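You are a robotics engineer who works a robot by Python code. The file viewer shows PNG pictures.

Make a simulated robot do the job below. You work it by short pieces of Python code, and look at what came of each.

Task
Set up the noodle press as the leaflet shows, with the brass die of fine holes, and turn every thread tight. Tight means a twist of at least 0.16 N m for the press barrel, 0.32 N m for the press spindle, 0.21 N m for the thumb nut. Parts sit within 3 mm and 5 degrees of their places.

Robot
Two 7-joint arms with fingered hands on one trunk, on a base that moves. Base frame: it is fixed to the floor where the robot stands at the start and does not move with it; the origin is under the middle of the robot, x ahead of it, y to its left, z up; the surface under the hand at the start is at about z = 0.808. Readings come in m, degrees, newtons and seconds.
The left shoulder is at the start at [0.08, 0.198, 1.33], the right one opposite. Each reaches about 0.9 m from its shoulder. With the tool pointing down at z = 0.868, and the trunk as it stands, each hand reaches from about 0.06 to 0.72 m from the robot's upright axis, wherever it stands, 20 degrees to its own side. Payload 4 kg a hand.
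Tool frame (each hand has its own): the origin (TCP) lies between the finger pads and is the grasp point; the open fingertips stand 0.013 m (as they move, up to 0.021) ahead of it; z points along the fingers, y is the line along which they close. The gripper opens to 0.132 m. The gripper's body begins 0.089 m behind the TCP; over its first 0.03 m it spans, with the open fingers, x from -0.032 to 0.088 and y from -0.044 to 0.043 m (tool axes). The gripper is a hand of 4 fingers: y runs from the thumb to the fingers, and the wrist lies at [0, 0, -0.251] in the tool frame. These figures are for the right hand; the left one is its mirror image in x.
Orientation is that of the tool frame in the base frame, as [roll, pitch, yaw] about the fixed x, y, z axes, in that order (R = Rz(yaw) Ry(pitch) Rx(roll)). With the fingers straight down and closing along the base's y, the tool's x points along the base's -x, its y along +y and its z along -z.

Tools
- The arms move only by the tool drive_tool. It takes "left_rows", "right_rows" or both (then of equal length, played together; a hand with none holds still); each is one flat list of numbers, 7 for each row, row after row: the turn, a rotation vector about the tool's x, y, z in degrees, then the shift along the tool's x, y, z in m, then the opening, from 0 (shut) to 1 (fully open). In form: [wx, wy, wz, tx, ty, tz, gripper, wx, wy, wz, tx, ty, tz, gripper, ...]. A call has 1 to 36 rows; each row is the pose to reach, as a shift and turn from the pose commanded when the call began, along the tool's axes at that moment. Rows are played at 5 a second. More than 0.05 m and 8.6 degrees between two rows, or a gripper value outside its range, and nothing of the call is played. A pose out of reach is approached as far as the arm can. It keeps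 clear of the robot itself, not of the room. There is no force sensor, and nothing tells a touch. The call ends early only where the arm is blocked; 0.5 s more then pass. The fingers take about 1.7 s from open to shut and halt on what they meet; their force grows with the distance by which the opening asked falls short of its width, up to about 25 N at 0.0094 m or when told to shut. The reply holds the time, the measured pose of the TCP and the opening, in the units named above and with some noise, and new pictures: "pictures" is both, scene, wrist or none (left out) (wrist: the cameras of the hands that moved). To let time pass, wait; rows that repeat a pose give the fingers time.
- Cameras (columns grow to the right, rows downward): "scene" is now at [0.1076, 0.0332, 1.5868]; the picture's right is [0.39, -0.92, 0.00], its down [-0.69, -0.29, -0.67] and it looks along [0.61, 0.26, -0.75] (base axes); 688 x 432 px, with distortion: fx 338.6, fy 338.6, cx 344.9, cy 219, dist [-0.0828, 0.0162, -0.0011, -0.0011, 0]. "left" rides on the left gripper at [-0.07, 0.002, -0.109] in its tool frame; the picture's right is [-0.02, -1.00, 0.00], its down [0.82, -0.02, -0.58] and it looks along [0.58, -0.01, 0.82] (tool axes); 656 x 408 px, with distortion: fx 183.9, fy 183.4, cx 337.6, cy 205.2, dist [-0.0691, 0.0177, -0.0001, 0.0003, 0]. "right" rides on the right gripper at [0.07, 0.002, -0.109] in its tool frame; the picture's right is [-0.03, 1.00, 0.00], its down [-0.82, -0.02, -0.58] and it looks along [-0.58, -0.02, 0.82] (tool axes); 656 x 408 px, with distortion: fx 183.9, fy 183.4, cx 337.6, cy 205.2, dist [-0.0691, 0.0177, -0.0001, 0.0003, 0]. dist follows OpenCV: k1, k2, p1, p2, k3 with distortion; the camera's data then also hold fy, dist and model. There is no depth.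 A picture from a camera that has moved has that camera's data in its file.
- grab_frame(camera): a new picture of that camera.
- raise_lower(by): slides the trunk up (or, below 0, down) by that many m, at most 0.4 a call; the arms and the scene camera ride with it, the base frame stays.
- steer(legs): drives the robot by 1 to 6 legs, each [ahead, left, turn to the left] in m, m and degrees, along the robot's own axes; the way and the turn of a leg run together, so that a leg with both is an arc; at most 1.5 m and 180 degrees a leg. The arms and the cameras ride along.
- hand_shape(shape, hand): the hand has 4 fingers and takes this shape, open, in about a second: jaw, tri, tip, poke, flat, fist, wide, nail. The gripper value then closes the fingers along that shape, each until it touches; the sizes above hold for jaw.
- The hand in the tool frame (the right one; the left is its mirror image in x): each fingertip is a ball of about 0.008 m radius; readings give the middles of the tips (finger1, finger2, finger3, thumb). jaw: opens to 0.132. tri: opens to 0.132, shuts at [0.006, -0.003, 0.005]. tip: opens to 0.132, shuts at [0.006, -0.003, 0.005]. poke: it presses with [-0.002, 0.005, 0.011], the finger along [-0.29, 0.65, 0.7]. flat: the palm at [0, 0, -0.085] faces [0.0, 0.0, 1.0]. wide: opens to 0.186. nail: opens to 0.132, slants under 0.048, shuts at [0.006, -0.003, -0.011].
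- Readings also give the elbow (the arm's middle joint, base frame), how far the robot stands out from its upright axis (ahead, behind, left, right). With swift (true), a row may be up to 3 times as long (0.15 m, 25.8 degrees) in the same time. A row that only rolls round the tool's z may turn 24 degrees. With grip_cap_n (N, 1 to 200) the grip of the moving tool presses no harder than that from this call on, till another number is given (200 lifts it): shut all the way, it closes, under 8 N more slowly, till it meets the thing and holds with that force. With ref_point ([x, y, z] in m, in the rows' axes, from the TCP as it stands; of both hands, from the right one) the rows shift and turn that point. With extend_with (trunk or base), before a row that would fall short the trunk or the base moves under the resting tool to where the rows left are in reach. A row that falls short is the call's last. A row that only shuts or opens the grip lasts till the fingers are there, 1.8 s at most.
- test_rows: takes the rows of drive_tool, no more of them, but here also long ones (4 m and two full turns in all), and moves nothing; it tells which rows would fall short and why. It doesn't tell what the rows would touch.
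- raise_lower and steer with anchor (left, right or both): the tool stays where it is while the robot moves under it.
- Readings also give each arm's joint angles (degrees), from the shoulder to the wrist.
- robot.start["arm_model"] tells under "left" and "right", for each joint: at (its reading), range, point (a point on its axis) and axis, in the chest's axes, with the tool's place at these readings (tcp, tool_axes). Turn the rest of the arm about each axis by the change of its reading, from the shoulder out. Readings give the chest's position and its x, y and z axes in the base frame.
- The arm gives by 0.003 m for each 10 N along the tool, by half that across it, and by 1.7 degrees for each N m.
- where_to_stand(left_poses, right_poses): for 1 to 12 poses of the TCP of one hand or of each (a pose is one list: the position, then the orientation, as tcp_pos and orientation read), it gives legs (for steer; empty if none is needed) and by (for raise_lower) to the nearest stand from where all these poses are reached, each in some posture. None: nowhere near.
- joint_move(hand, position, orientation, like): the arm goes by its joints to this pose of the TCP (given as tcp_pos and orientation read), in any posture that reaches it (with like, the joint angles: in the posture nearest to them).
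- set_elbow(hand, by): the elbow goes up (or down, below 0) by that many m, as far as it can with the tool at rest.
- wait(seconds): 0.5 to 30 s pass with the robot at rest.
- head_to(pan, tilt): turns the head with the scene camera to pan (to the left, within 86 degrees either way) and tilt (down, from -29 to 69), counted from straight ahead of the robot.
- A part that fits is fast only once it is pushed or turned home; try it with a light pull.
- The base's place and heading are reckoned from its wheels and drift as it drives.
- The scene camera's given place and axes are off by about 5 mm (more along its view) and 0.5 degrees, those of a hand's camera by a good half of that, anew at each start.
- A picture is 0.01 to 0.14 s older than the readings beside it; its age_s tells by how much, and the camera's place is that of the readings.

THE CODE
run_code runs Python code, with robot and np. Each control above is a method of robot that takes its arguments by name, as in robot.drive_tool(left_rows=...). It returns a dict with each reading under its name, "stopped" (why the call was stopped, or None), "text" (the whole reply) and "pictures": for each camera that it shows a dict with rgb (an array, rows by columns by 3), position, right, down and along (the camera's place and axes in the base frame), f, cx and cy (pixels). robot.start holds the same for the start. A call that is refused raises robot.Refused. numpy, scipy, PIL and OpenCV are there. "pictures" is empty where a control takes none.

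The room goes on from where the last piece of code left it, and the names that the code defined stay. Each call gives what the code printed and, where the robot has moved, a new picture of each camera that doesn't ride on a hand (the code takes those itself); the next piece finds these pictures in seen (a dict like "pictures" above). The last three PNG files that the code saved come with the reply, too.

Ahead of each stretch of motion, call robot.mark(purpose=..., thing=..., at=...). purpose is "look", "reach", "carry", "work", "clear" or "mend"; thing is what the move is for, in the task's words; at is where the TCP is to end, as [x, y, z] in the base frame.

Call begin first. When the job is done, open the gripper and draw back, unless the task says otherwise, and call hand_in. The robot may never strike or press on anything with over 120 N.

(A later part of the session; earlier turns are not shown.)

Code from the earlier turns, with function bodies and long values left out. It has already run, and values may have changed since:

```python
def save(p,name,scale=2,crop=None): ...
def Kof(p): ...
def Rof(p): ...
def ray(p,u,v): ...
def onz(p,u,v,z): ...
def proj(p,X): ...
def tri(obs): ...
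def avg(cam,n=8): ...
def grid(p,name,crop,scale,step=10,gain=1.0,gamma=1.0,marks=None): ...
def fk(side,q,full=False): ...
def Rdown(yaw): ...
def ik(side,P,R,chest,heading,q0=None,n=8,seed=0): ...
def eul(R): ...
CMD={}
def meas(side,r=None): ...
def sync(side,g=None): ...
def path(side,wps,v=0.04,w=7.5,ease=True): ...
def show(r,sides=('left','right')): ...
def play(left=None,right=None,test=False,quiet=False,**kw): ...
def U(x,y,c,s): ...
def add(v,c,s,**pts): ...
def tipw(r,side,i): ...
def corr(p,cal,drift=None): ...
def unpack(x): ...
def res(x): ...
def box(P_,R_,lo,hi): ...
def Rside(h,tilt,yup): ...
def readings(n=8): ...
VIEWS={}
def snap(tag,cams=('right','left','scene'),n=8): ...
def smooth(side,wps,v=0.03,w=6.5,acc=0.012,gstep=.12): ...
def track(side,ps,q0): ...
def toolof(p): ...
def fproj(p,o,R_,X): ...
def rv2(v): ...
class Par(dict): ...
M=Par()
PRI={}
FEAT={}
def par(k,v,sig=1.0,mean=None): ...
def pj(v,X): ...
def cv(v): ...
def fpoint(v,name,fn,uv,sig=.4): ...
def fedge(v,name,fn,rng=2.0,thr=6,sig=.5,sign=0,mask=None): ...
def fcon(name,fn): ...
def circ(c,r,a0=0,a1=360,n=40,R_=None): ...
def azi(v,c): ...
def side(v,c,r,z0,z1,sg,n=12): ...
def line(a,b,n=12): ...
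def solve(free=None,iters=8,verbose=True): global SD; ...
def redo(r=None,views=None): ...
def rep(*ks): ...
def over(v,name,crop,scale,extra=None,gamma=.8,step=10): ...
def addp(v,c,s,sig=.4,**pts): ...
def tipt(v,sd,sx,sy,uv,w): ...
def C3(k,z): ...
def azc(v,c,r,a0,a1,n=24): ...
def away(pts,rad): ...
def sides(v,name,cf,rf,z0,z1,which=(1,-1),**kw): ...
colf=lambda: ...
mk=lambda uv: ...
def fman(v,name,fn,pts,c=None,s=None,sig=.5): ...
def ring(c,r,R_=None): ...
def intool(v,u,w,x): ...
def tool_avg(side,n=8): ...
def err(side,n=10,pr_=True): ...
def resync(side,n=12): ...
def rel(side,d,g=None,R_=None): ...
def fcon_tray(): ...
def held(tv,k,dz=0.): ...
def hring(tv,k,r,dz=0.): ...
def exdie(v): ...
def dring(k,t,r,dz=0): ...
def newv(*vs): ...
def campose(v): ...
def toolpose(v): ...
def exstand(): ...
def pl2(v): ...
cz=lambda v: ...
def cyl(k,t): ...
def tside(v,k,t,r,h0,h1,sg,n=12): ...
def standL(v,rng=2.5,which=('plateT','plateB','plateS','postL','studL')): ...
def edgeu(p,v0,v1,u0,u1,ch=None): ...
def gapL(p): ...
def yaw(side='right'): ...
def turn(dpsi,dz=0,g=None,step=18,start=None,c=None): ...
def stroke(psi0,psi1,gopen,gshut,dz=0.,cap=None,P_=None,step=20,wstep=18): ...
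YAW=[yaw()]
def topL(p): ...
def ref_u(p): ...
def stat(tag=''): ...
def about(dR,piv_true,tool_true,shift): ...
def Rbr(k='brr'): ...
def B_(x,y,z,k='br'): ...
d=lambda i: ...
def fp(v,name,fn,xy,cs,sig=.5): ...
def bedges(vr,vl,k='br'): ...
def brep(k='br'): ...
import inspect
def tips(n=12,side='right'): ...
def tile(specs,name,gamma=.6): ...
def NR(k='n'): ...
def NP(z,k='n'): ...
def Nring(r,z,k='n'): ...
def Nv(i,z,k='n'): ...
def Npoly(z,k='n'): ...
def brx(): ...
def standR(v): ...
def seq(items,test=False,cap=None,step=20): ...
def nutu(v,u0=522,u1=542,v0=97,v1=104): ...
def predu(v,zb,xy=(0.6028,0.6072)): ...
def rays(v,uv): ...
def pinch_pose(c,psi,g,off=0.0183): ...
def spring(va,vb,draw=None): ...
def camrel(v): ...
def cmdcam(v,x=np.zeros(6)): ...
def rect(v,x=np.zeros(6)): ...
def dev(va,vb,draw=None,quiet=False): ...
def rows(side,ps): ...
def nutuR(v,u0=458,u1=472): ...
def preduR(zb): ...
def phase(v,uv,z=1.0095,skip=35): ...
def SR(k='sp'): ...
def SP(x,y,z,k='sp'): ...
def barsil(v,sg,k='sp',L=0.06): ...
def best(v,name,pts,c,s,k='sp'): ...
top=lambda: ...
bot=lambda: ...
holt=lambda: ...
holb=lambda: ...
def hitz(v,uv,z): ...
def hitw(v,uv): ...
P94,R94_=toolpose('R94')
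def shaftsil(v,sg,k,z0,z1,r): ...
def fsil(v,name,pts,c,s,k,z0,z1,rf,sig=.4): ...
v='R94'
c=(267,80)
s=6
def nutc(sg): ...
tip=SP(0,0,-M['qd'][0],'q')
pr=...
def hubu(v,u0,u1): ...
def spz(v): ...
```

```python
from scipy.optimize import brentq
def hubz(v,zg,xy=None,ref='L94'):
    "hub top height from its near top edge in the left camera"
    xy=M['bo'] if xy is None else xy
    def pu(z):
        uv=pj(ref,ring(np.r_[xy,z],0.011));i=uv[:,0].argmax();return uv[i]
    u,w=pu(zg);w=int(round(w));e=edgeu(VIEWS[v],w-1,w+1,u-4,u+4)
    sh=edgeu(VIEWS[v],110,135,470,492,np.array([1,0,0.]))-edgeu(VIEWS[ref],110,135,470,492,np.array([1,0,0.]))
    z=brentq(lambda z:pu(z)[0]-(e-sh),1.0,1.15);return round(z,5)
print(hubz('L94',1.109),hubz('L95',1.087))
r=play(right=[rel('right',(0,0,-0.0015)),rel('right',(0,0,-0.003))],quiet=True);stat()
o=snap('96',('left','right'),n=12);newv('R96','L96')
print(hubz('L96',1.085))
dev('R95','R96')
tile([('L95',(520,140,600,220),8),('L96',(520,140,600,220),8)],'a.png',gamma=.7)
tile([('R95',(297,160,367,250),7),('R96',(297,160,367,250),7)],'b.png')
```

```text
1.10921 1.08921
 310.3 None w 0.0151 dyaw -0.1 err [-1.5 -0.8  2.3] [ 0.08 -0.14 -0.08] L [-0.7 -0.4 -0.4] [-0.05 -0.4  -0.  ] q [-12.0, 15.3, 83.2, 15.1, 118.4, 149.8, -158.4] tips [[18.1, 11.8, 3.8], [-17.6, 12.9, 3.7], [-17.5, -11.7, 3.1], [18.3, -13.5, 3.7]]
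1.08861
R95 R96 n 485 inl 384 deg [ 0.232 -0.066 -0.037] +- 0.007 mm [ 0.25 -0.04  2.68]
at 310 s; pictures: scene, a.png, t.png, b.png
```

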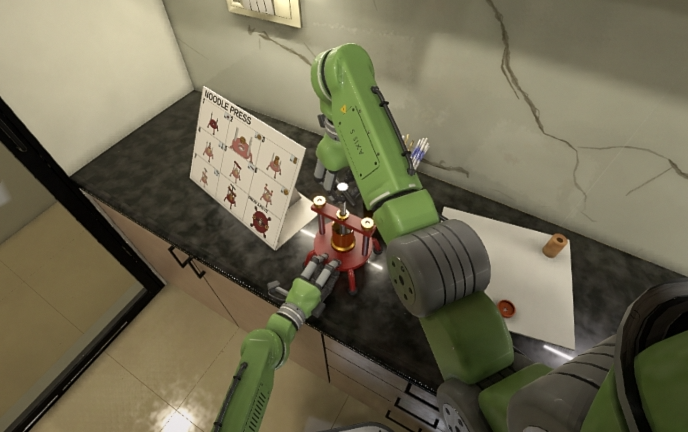

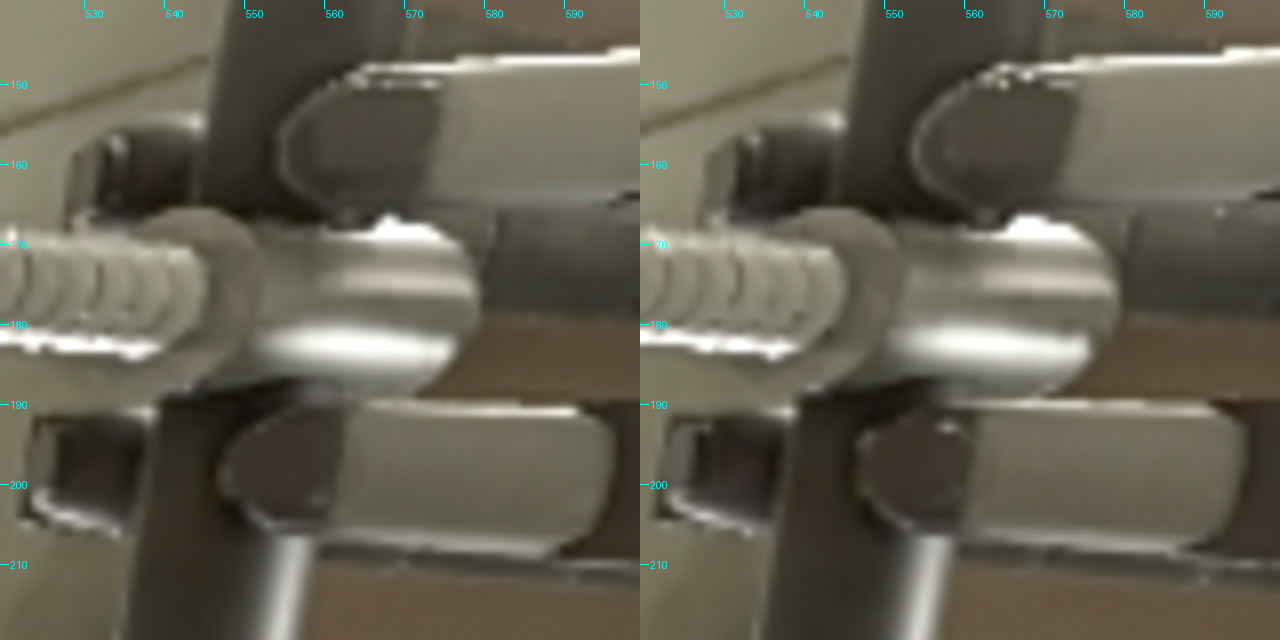

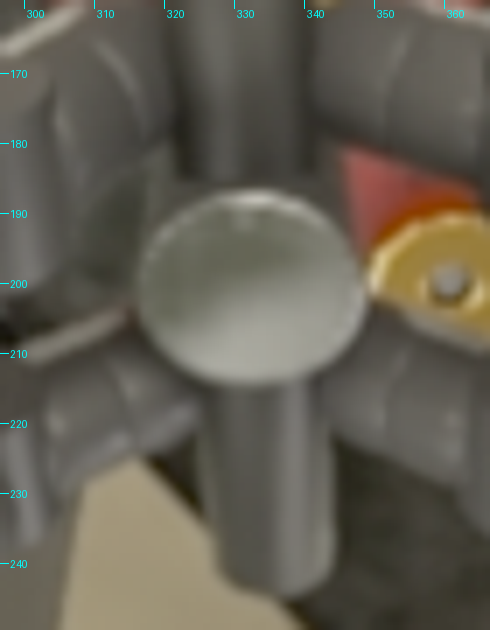

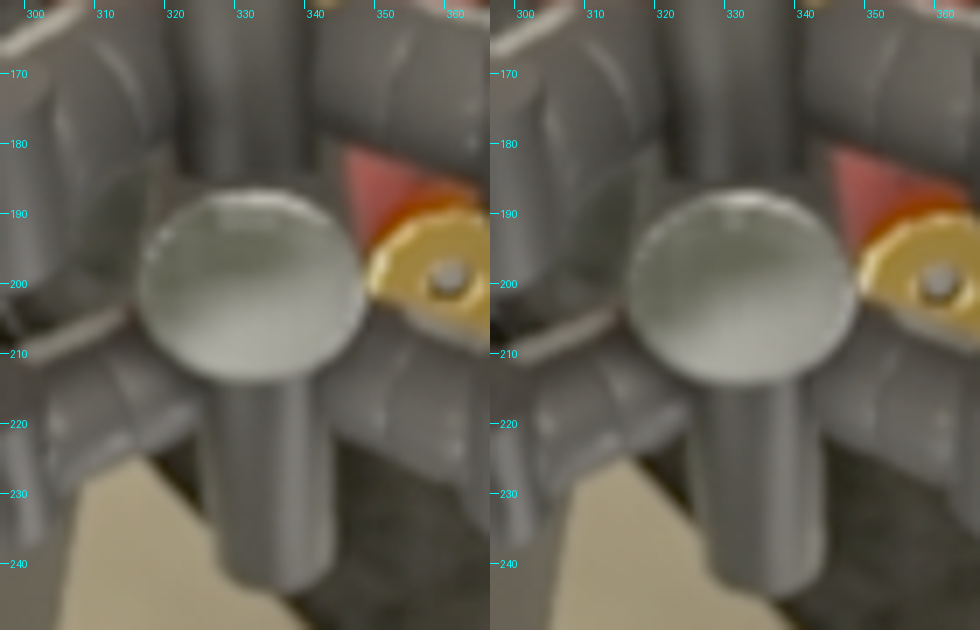

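```python
robot.mark(purpose='work',thing='press spindle',at=[float(x) for x in (CMD['right'][0]+[0,0,.002]).round(4)])
it=[('to',237,8,0.002),('to',-85)]
t=seq(it,test=True)
if 'every row is in reach' in t['text']:
    r=seq(it);stat()
    o=snap('97',n=12);newv('R97','L97','S97')
    print(hubz('L97',1.086))
    grid(VIEWS['L97'],'a.png',(420,110,620,240),6,10,gamma=.7)
    tile([('R96',(297,160,367,250),7),('R97',(297,160,367,250),7)],'b.png')
```

```text
18 every row is in reach
right fingertips at the last pose, as now bent (base frame): [[0.618, 0.566, 1.072], [0.623, 0.53, 1.073], [0.599, 0.528, 1.073], [0.595, 0.563, 1.072]]
 314.3 None w 0.0152 dyaw 0.1 err [-1.9 -0.5 -3.5] [-0.12 -0.11  0.07] L [ 0.8  0.4 -0.1] [-0.17 -0.34 -0.01] q [-12.1, 14.9, 74.0, 28.7, 107.4, 162.0, 160.5] tips [[18.1, 11.8, 3.8], [-18.1, 12.1, 3.9], [-17.5, -11.7, 3.1], [18.3, -13.5, 3.7]]
1.08484
at 314 s; pictures: scene, a.png, t.png, b.png
```

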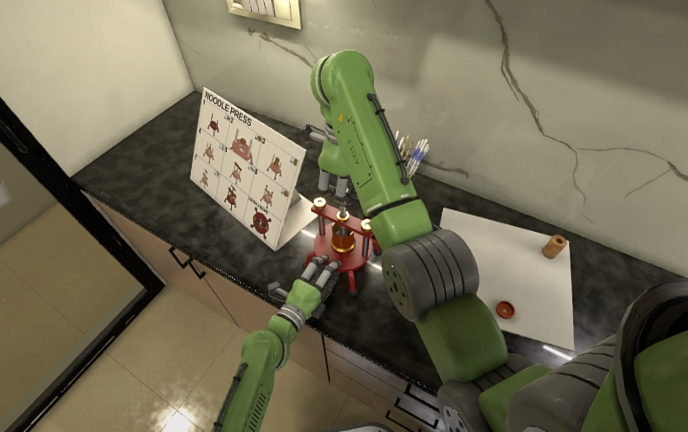

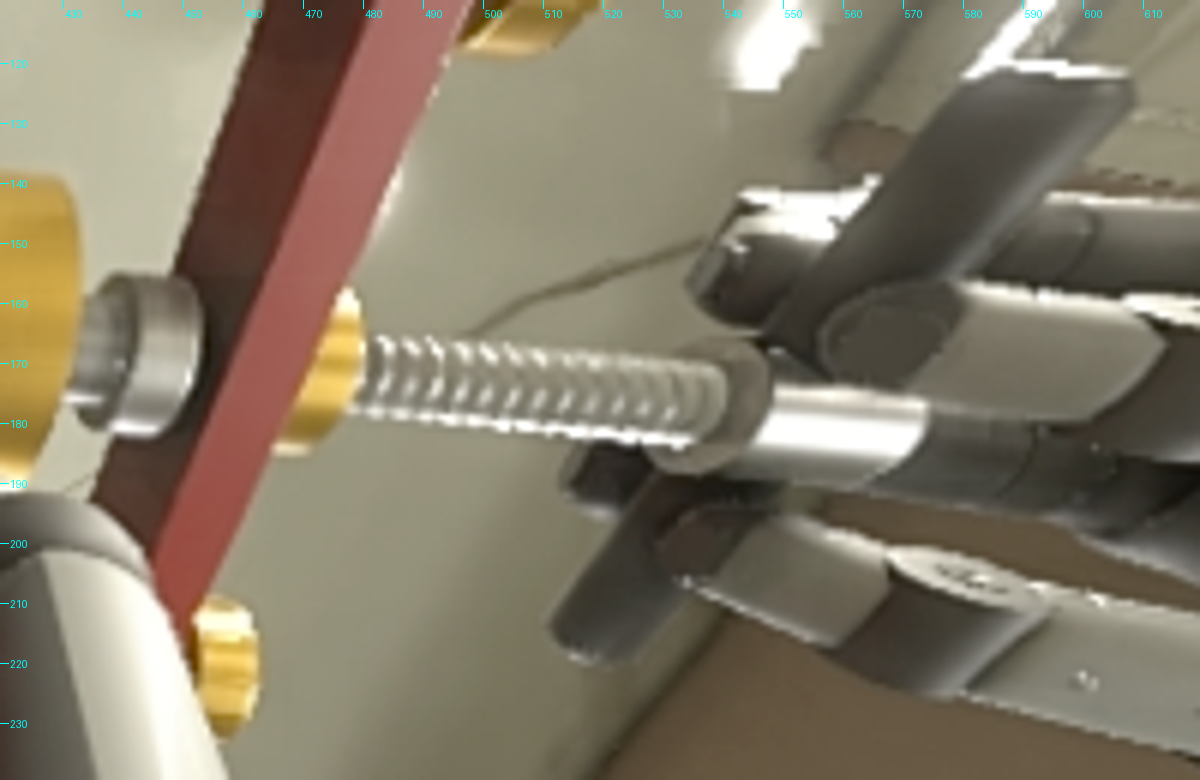

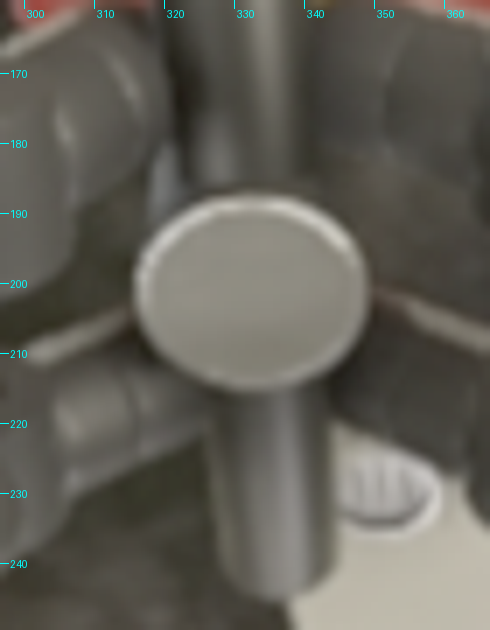

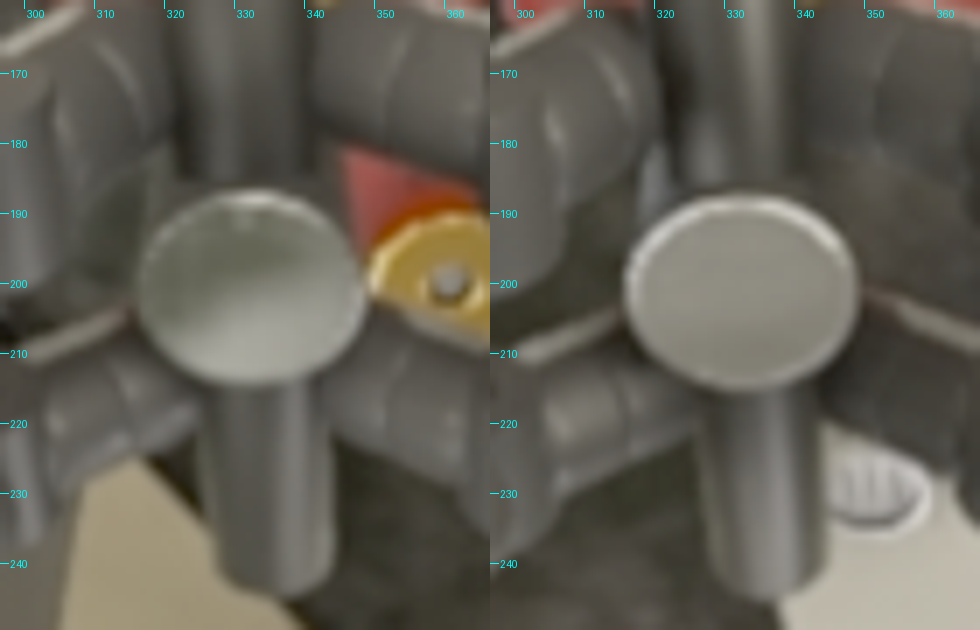

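```python
def rewind(psi1,dz,g=None,lift=0.021):
    p0=YAW[0];it=[]
    if g is not None: it.append(('g',g))
    it+=[('to',p0+3,8,.009),('to',p0+8,8,.009),('to',p0+15,8,lift-.018),('to',psi1-8,23),('to',psi1,8.2,-.001),('z',-.005),('z',-.009),('z',-(lift-.015)+dz)]
    return it
it=rewind(185,-0.001,.22)
t=seq(it,test=True)
if 'every row is in reach' in t['text']:
    r=seq(it);stat()
    o=snap('98',n=12);newv('R98','L98','S98')
    print(hubz('L98',1.085),CMD['right'][0])
    grid(VIEWS['L98'],'a.png',(420,110,620,240),6,10,gamma=.7)
    grid(VIEWS['R98'],'b.png',(247,130,417,260),7,10,gamma=.7)
```

```text
19 every row is in reach
right fingertips at the last pose, as now bent (base frame): [[0.628, 0.537, 1.071], [0.592, 0.533, 1.071], [0.59, 0.557, 1.072], [0.626, 0.561, 1.071]]
 319.4 None w 0.028 dyaw 0.0 err [ 0.3 -0.4 -2.2] [-0.05 -0.4  -0.08] L [ 0.8  0.2 -0. ] [-0.09 -0.33 -0.02] q [-12.1, 14.6, 83.0, 15.8, 118.7, 149.0, -97.9] tips [[17.6, 22.3, 5.0], [-18.9, 22.5, 5.1], [-17.9, -22.4, 5.2], [18.0, -22.7, 6.4]]
1.08579 [0.609  0.5462 1.077 ]
at 319 s; pictures: scene, a.png, b.png
```

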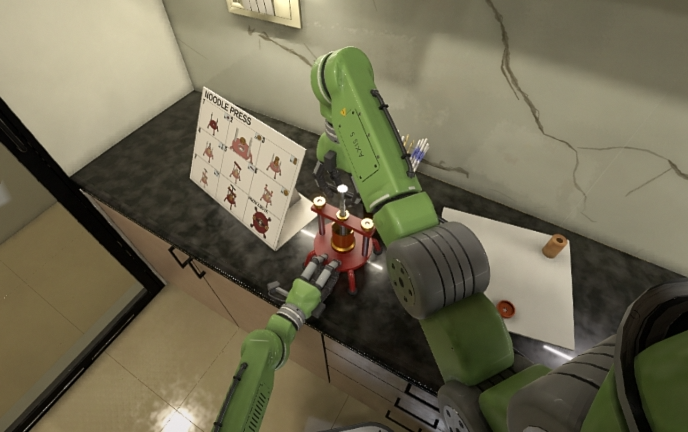

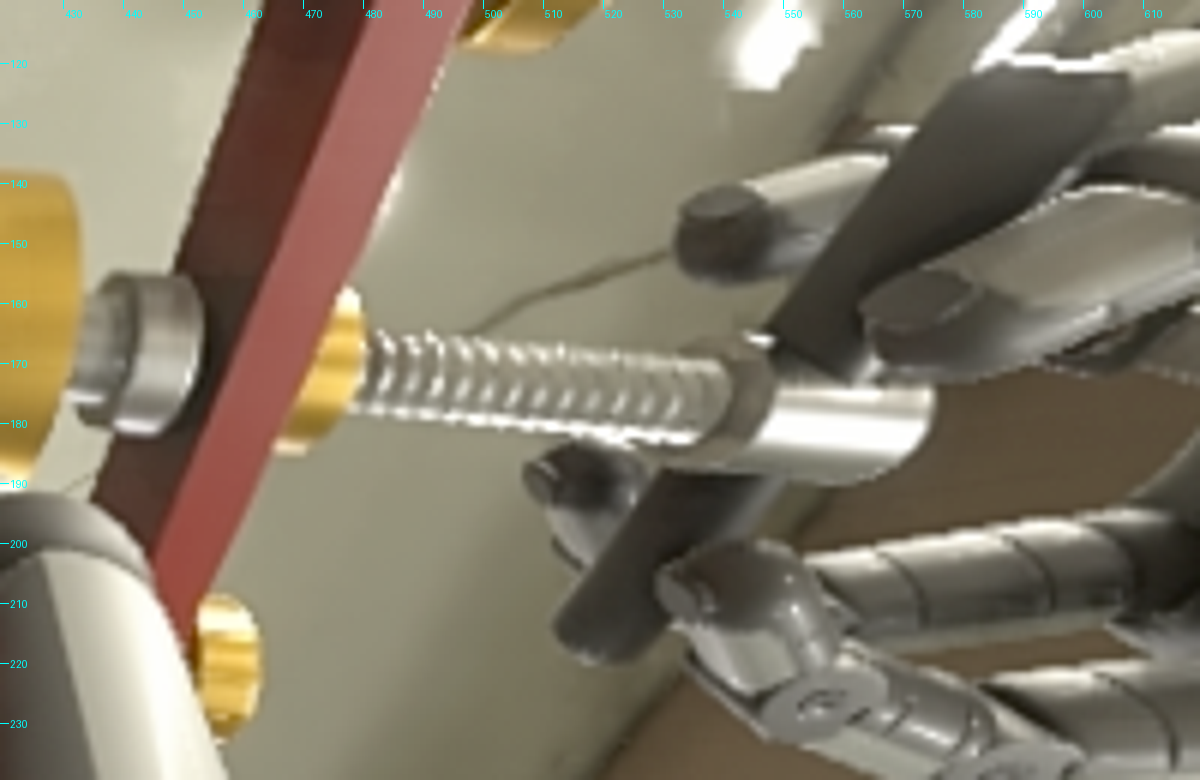

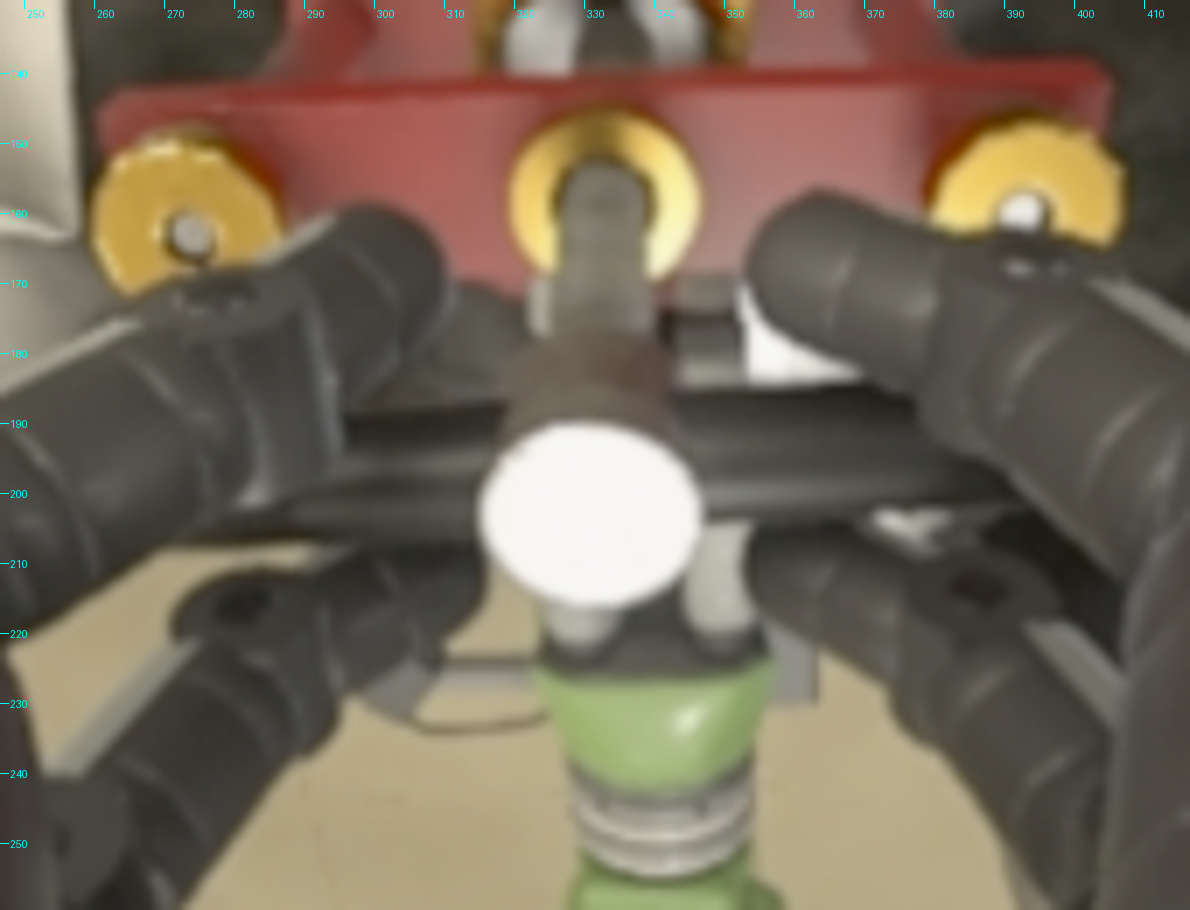

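```python
def barang(v,zg):
    "heading of the handle (mod 180) from the right camera, by matching its dark outline"
    im=VIEWS[v]['rgb'].astype(float).mean(2)
    return None
r=seq([('to',173,12),('to',-75,21),('to',-85,10)]);stat()
o=snap('99',n=12);newv('R99','L99','S99')
print(hubz('L99',1.0825))
grid(VIEWS['L99'],'a.png',(420,110,620,240),6,10,gamma=.7)
grid(VIEWS['R99'],'b.png',(247,130,417,260),7,10,gamma=.7)
```

```text
322.6 None w 0.028 dyaw -0.1 err [-1.7  0.  -3.2] [-0.09 -0.45 -0.22] L [ 0.7  0.3 -0.1] [-0.11 -0.34 -0.03] q [-12.3, 14.6, 73.0, 30.8, 105.3, 164.0, 159.1] tips [[17.6, 22.3, 5.0], [-18.9, 22.5, 5.1], [-17.8, -22.7, 5.4], [18.0, -22.7, 6.4]]
1.08104
at 323 s; pictures: scene, a.png, b.png
```

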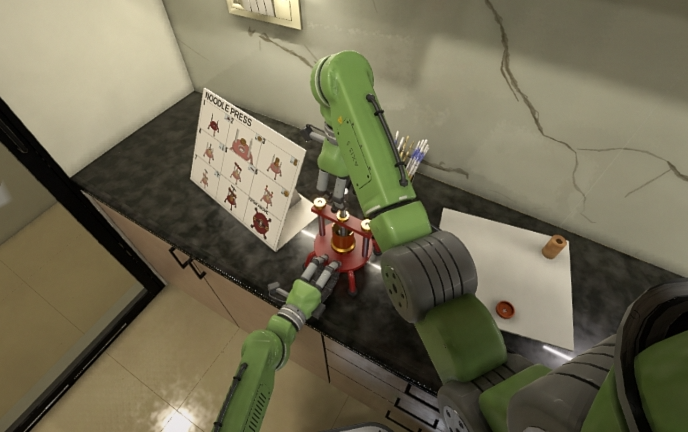

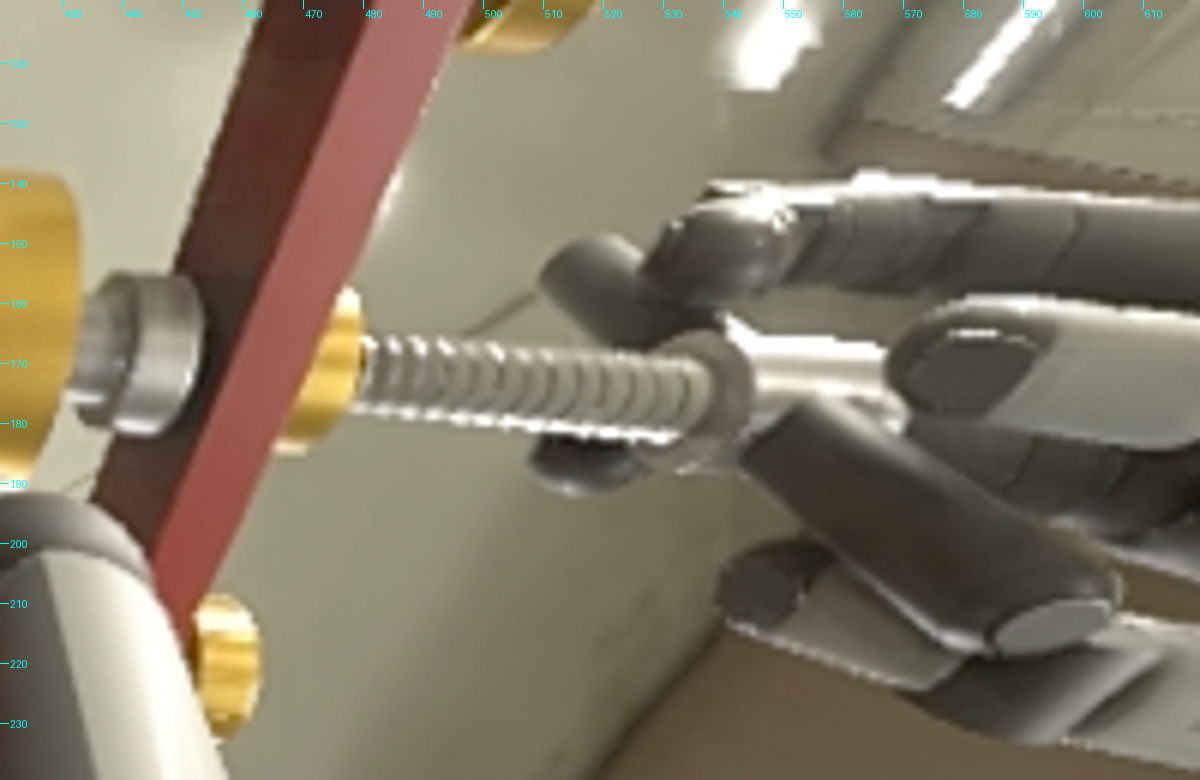

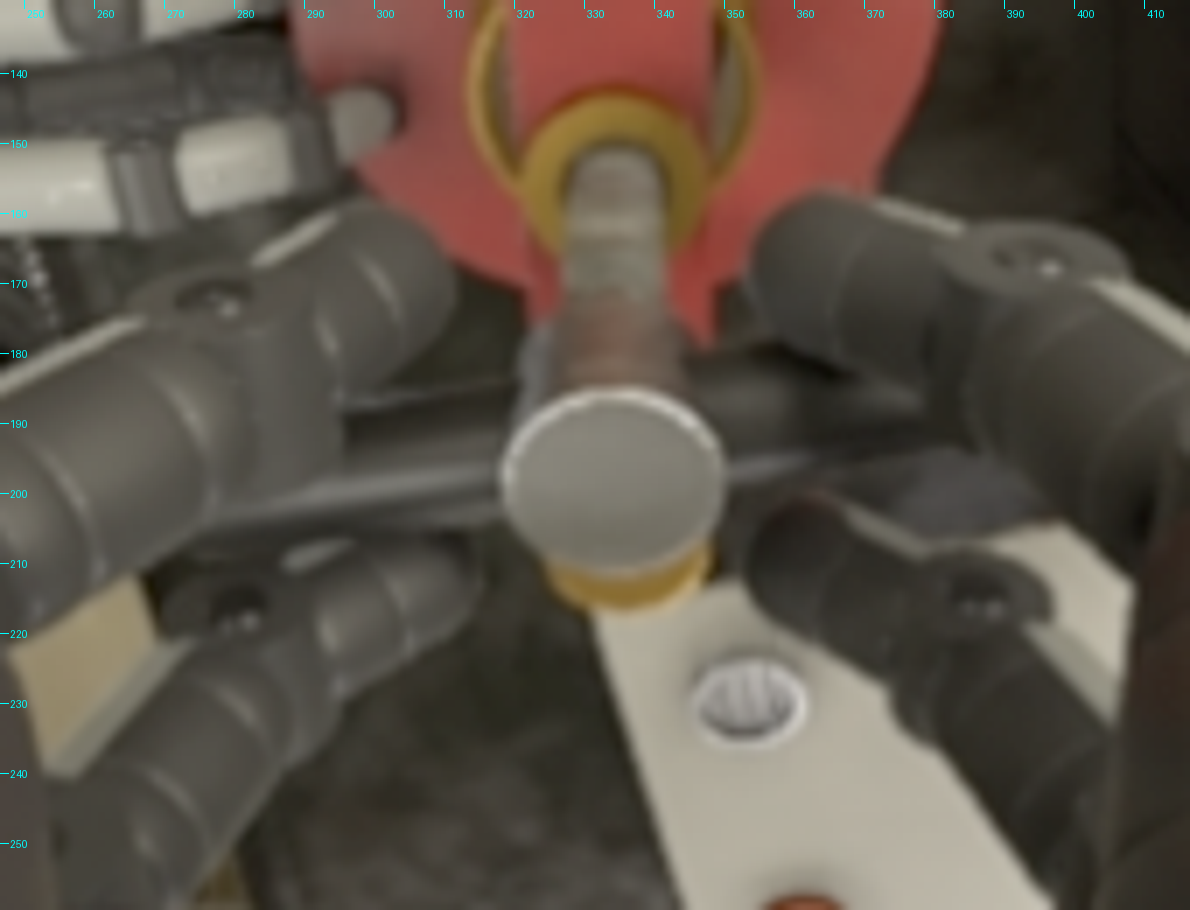

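```python
def heading(v,pts,z):
    E=hitz(v,pts,z);return np.degrees(np.arctan2(*(E[-1]-E[0])[[1,0]]))%180
h=heading('R99',[(280,204.3),(362,195)],1.075);print(h,heading('R98',[(290,201.5),(380,198.3)],1.078))
def junc(v,zg,ref='L94'):
    "hub top height from the lower near edge of the hub in the left camera"
    def pu(z):
        uv=pj(ref,ring(np.r_[M['bo'],z-M['spd'][1]],0.011));i=uv[:,0].argmax();return uv[i]
    u,w=pu(zg);w=int(round(w));e=edgeu(VIEWS[v],w-2,w+1,u-2.5,u+3,np.ones(3))
    sh=edgeu(VIEWS[v],110,135,470,492,np.array([1,0,0.]))-edgeu(VIEWS[ref],110,135,470,492,np.array([1,0,0.]))
    return round(brentq(lambda z:pu(z)[0]-(e-sh),1.0,1.15),5)
print(junc('L95',1.089),junc('L97',1.085),junc('L98',1.085),junc('L99',1.082))
it=rewind(190,-0.0025);it.insert(3,('g',.16))
print(it)
```

```text
10.679125798744902 95.78203820377476
1.08925 1.08591 1.08639 1.08334
[('to', -82.0, 8, 0.009), ('to', -77.0, 8, 0.009), ('to', -70.0, 8, 0.0030000000000000027), ('g', 0.16), ('to', 182, 23), ('to', 190, 8.2, -0.001), ('z', -0.005), ('z', -0.009), ('z', -0.008500000000000002)]
at 323 s; pictures: none, as the robot has not moved
```

```python
src=inspect.getsource(seq).replace("elif it[0]=='hold': add()","elif it[0]=='hold': add()\n        elif it[0]=='gs': g=it[1]")
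exec(src)
it=rewind(190,-0.0025);it.insert(2,('gs',.16));it+=[('to',180,10),('to',-75,21.3),('to',-85,10)]
t=seq(it,test=True)
if 'every row is in reach' in t['text']:
    r=seq(it);stat()
    o=snap('100',n=12);newv('R100','L100','S100')
    print(junc('L100',1.0805),CMD['right'][0])
    grid(VIEWS['L100'],'a.png',(420,110,620,240),6,10,gamma=.7)
    grid(VIEWS['R100'],'b.png',(267,110,397,260),7,10,gamma=.7)
```

```text
32 every row is in reach
right fingertips at the last pose, as now bent (base frame): [[0.629, 0.567, 1.068], [0.633, 0.531, 1.068], [0.588, 0.527, 1.067], [0.585, 0.563, 1.067]]
 329.5 None w 0.0206 dyaw 0.3 err [-1.1 -0.8 -2. ] [-0.3  -0.23  0.1 ] L [ 0.8  0.3 -0.1] [-0.13 -0.34  0.04] q [-12.3, 14.9, 74.6, 27.6, 108.6, 160.6, 161.9] tips [[17.9, 17.9, 4.6], [-18.4, 18.4, 4.7], [-18.1, -17.4, 4.8], [19.2, -17.5, 5.1]]
1.08044 [0.609  0.5462 1.0745]
at 329 s; pictures: scene, a.png, b.png
```

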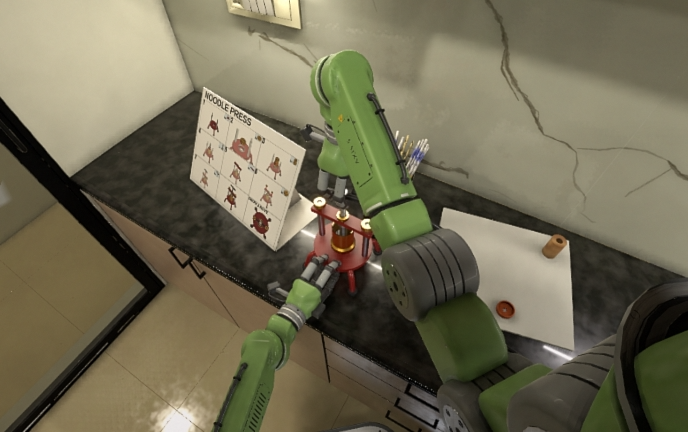

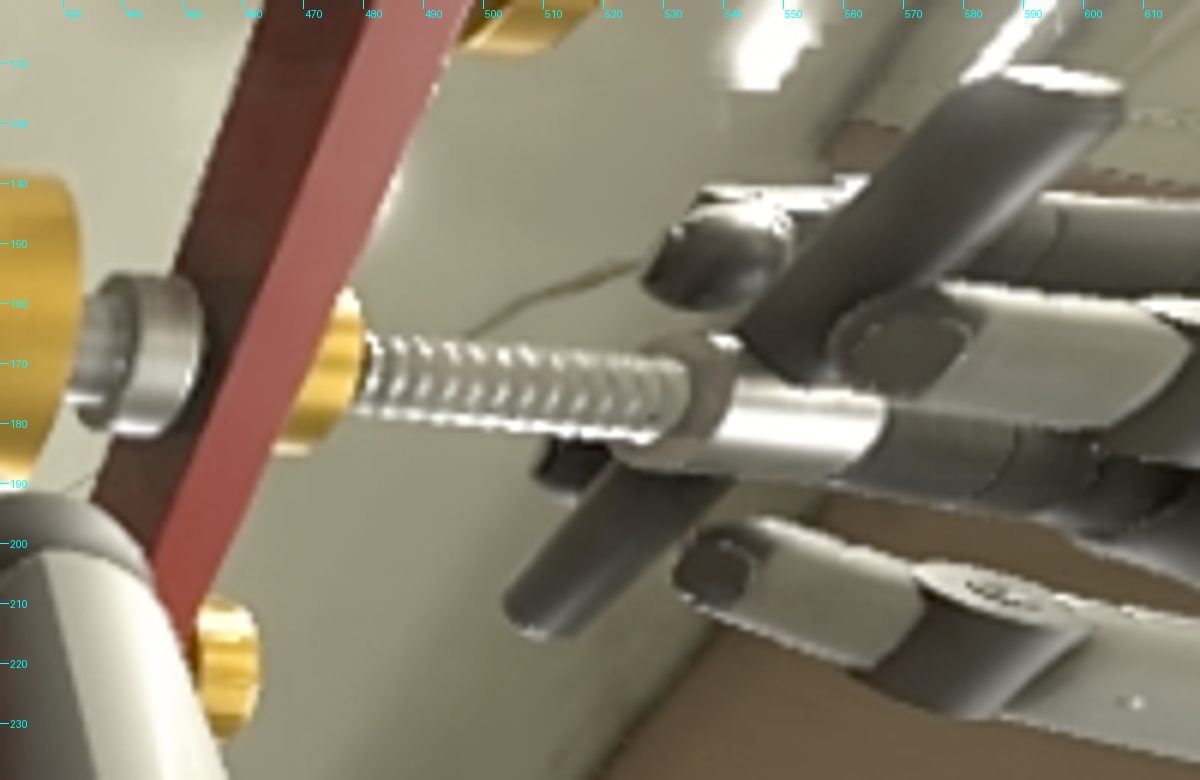

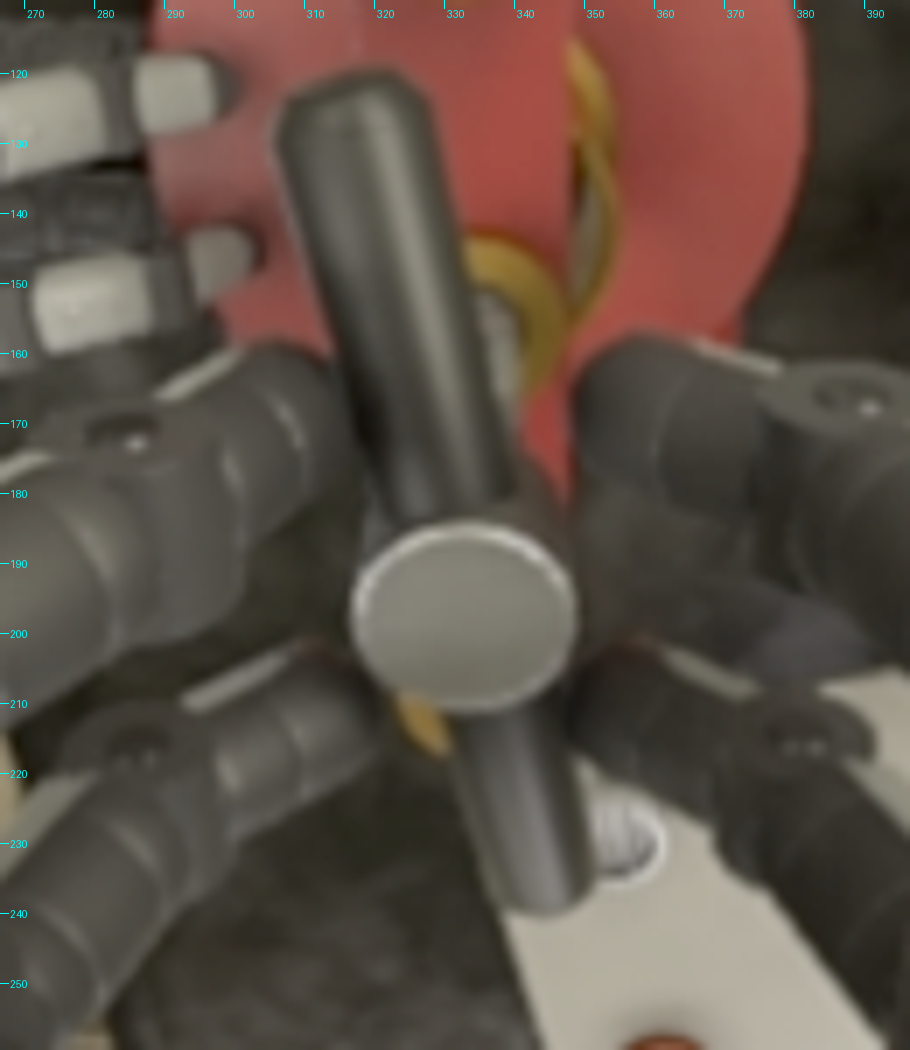

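```python
h=heading('R100',[(317.5,130),(344,234)],1.0695);print(h)
it=rewind(round(h+90-1),-0.0028);it+=[('to',h+79,10),('to',-75,21.5),('to',-85,10)]
t=seq(it,test=True)
if 'every row is in reach' in t['text']:
    r=seq(it);stat()
    o=snap('101',n=12);newv('R101','L101','S101')
    print(junc('L101',1.0777),CMD['right'][0])
    grid(VIEWS['L101'],'a.png',(420,110,620,240),6,10,gamma=.7)
    grid(VIEWS['R101'],'b.png',(247,120,417,250),7,10,gamma=.7)
```

```text
105.258489555134
34 every row is in reach
right fingertips at the last pose, as now bent (base frame): [[0.625, 0.566, 1.065], [0.629, 0.53, 1.065], [0.593, 0.527, 1.065], [0.59, 0.564, 1.065]]
 336.7 None w 0.022 dyaw -0.1 err [-0.4  0.7 -1.4] [-0.04 -0.46  0.13] L [ 0.8  0.3 -0. ] [-0.13 -0.36  0.01] q [-12.3, 14.5, 73.5, 29.4, 108.7, 160.3, 162.5] tips [[17.9, 17.9, 4.6], [-18.4, 18.4, 4.7], [-18.2, -18.7, 4.5], [19.2, -17.5, 5.1]]
1.07765 [0.609  0.5462 1.0717]
at 337 s; pictures: scene, a.png, b.png
```

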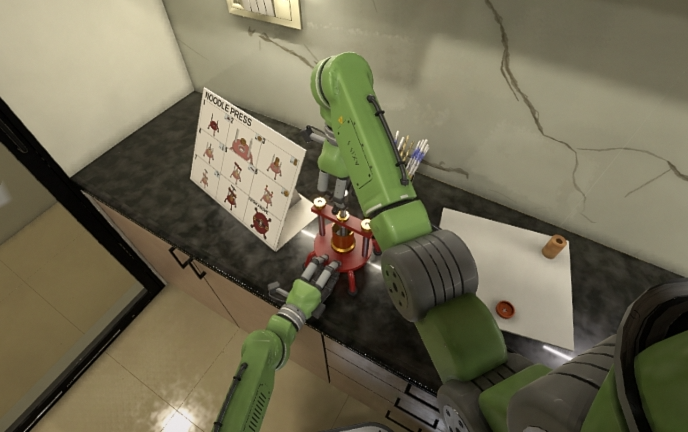

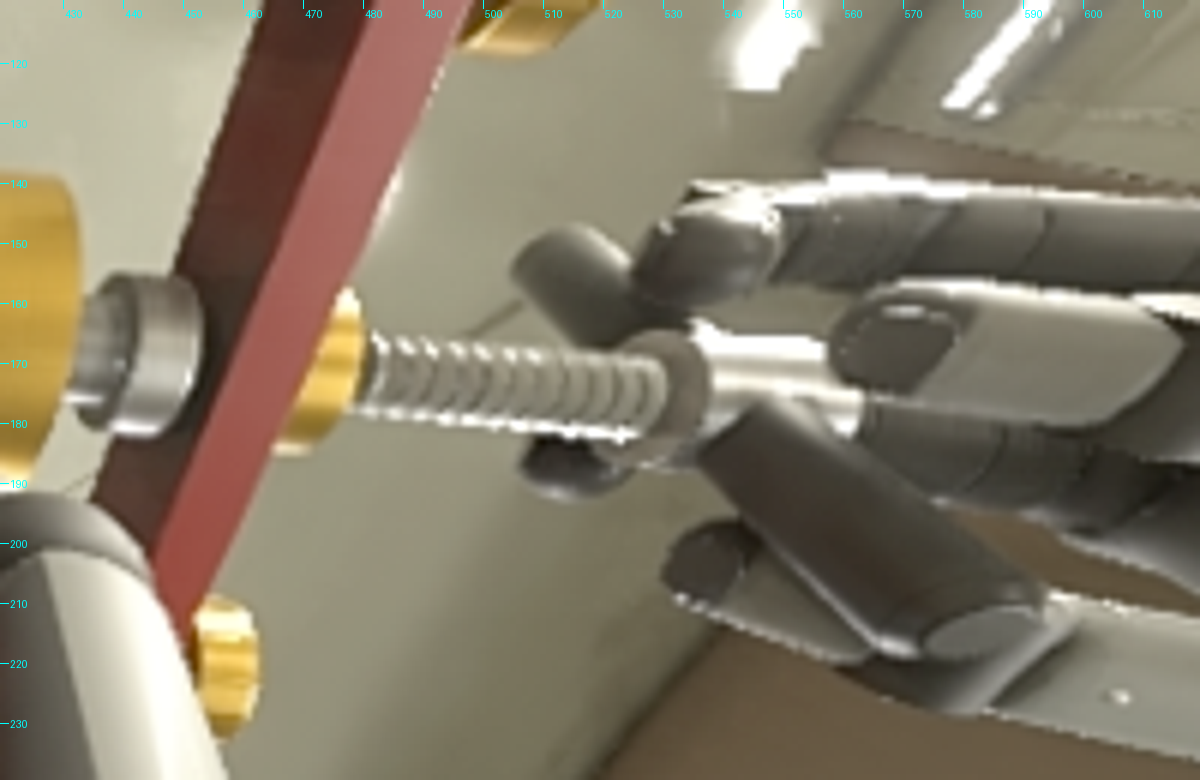

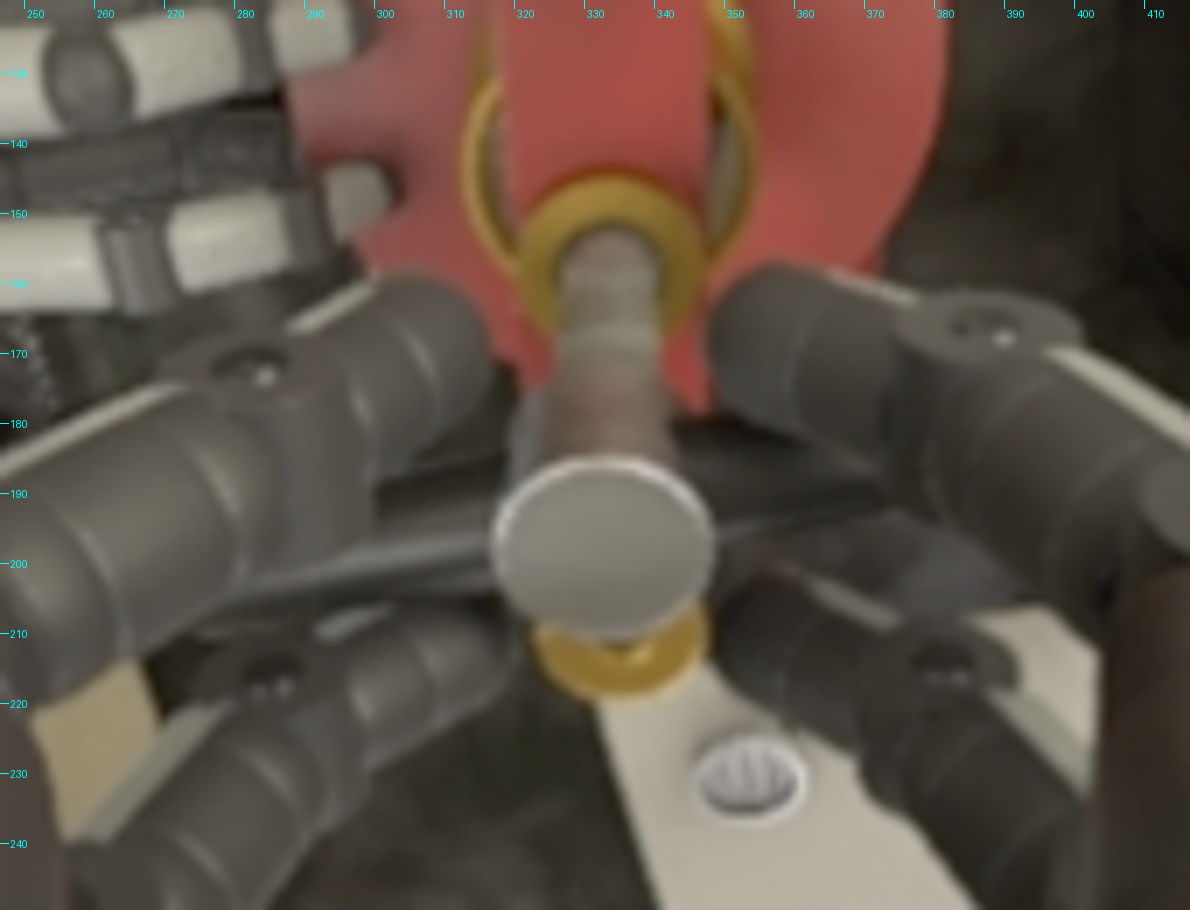

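```python
def capz(v,ref='L94'):
    def pu(z):
        uv=pj(ref,ring(np.r_[M['bo'],z],0.0129));i=uv[:,0].argmax();return uv[i]
    u,w=pu(0.9785);w=int(round(w));e=edgeu(VIEWS[v],w-2,w+1,u-3,u+3,-np.ones(3))
    sh=edgeu(VIEWS[v],110,135,470,492,np.array([1,0,0.]))-edgeu(VIEWS[ref],110,135,470,492,np.array([1,0,0.]))
    return round(brentq(lambda z:pu(z)[0]-(e-sh),0.9,1.1),5)
print(capz('L101'),capz('L94'),capz('L40'))
h=heading('R101',[(283,203.6),(312,198.3)],1.071);h2=heading('R101',[(276,209.8),(368,193)],1.063);print(h,h2)
uv=pj('R24',M['pist'])[0].astype(int);uv2=pj('R25',M['pist'])[0].astype(int)
tile([('R24',(uv[0]-35,uv[1]-35,uv[0]+35,uv[1]+35),8),('R25',(uv2[0]-35,uv2[1]-35,uv2[0]+35,uv2[1]+35),8)],'b.png',gamma=.8)
grid(VIEWS['L101'],'a.png',(420,140,490,195),16,5,gamma=.55)
```

```text
0.97822 0.97776 0.97746
15.388689006870555 15.662964778319825
at 337 s; pictures: t.png, b.png, a.png
```

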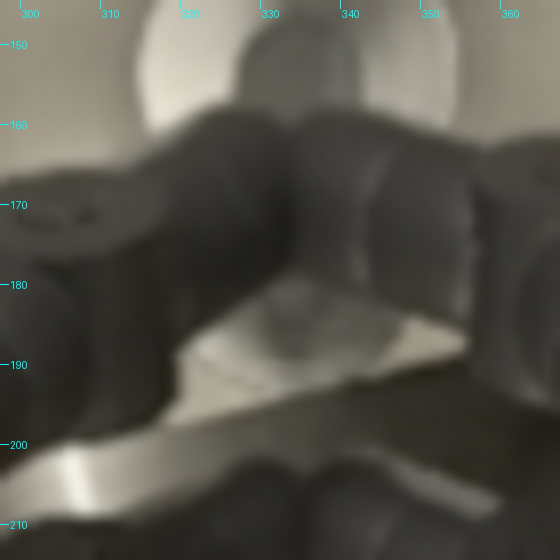

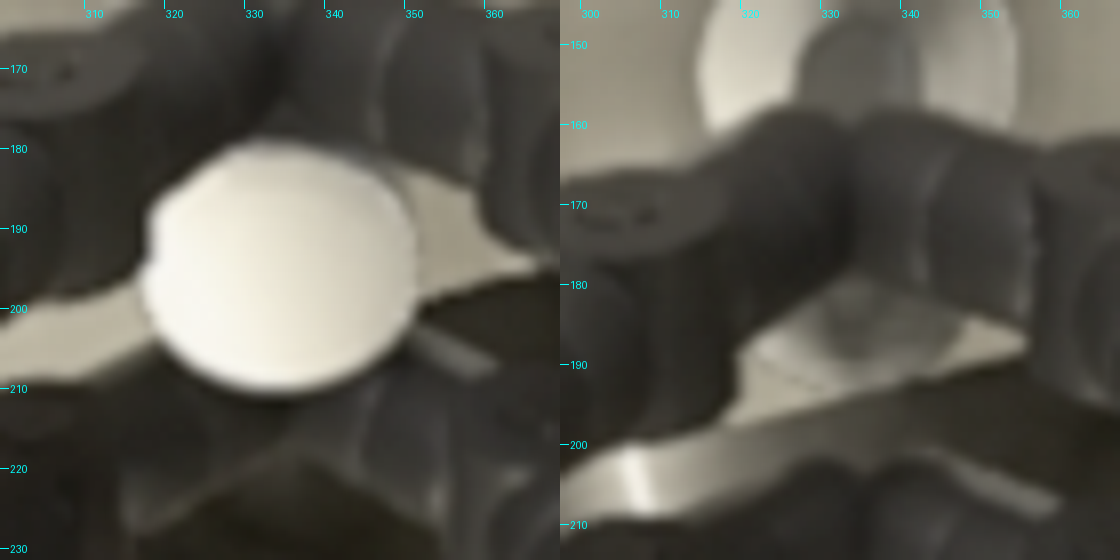

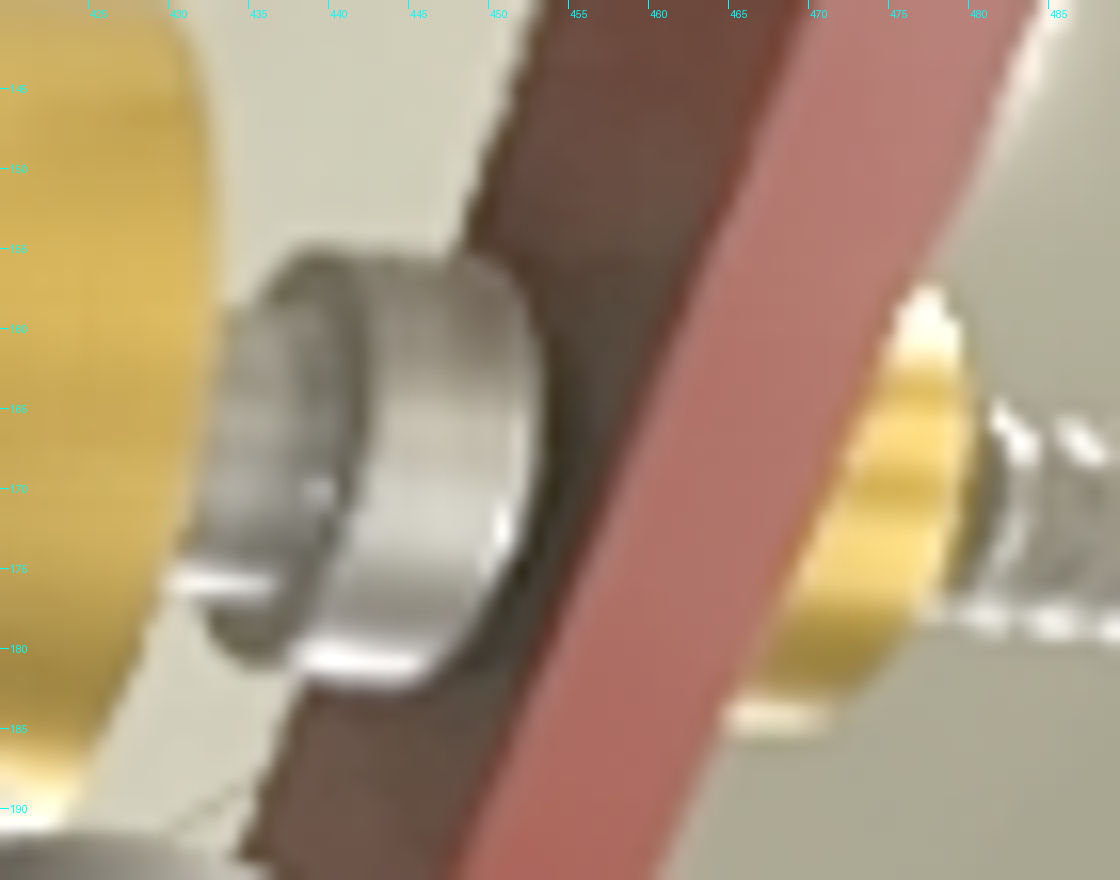

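```python
it=rewind(195,-0.0028);it+=[('to',185,10),('to',-75,21.7),('to',-85,10)]
t=seq(it,test=True)
if 'every row is in reach' in t['text']:
    r=seq(it);stat()
    o=snap('102',n=12);newv('R102','L102','S102')
    print(junc('L102',1.075),capz('L102'),CMD['right'][0])
    grid(VIEWS['L102'],'a.png',(420,110,620,240),6,10,gamma=.7)
    grid(VIEWS['R102'],'b.png',(267,110,397,260),7,10,gamma=.7)
```

```text
33 every row is in reach
right fingertips at the last pose, as now bent (base frame): [[0.625, 0.566, 1.062], [0.629, 0.53, 1.062], [0.592, 0.527, 1.062], [0.59, 0.564, 1.062]]
 343.8 None w 0.0202 dyaw 0.1 err [-0.3  0.2 -2.7] [-0.02 -0.11  0.09] L [ 0.8  0.1 -0.1] [-0.09 -0.34  0.  ] q [-12.1, 14.5, 73.8, 28.9, 108.9, 160.4, 162.1] tips [[18.7, 14.4, 4.0], [-18.2, 18.6, 5.2], [-18.4, -16.3, 4.9], [17.7, -18.9, 5.7]]
1.07546 0.97892 [0.609  0.5462 1.0689]
at 344 s; pictures: scene, a.png, b.png
```

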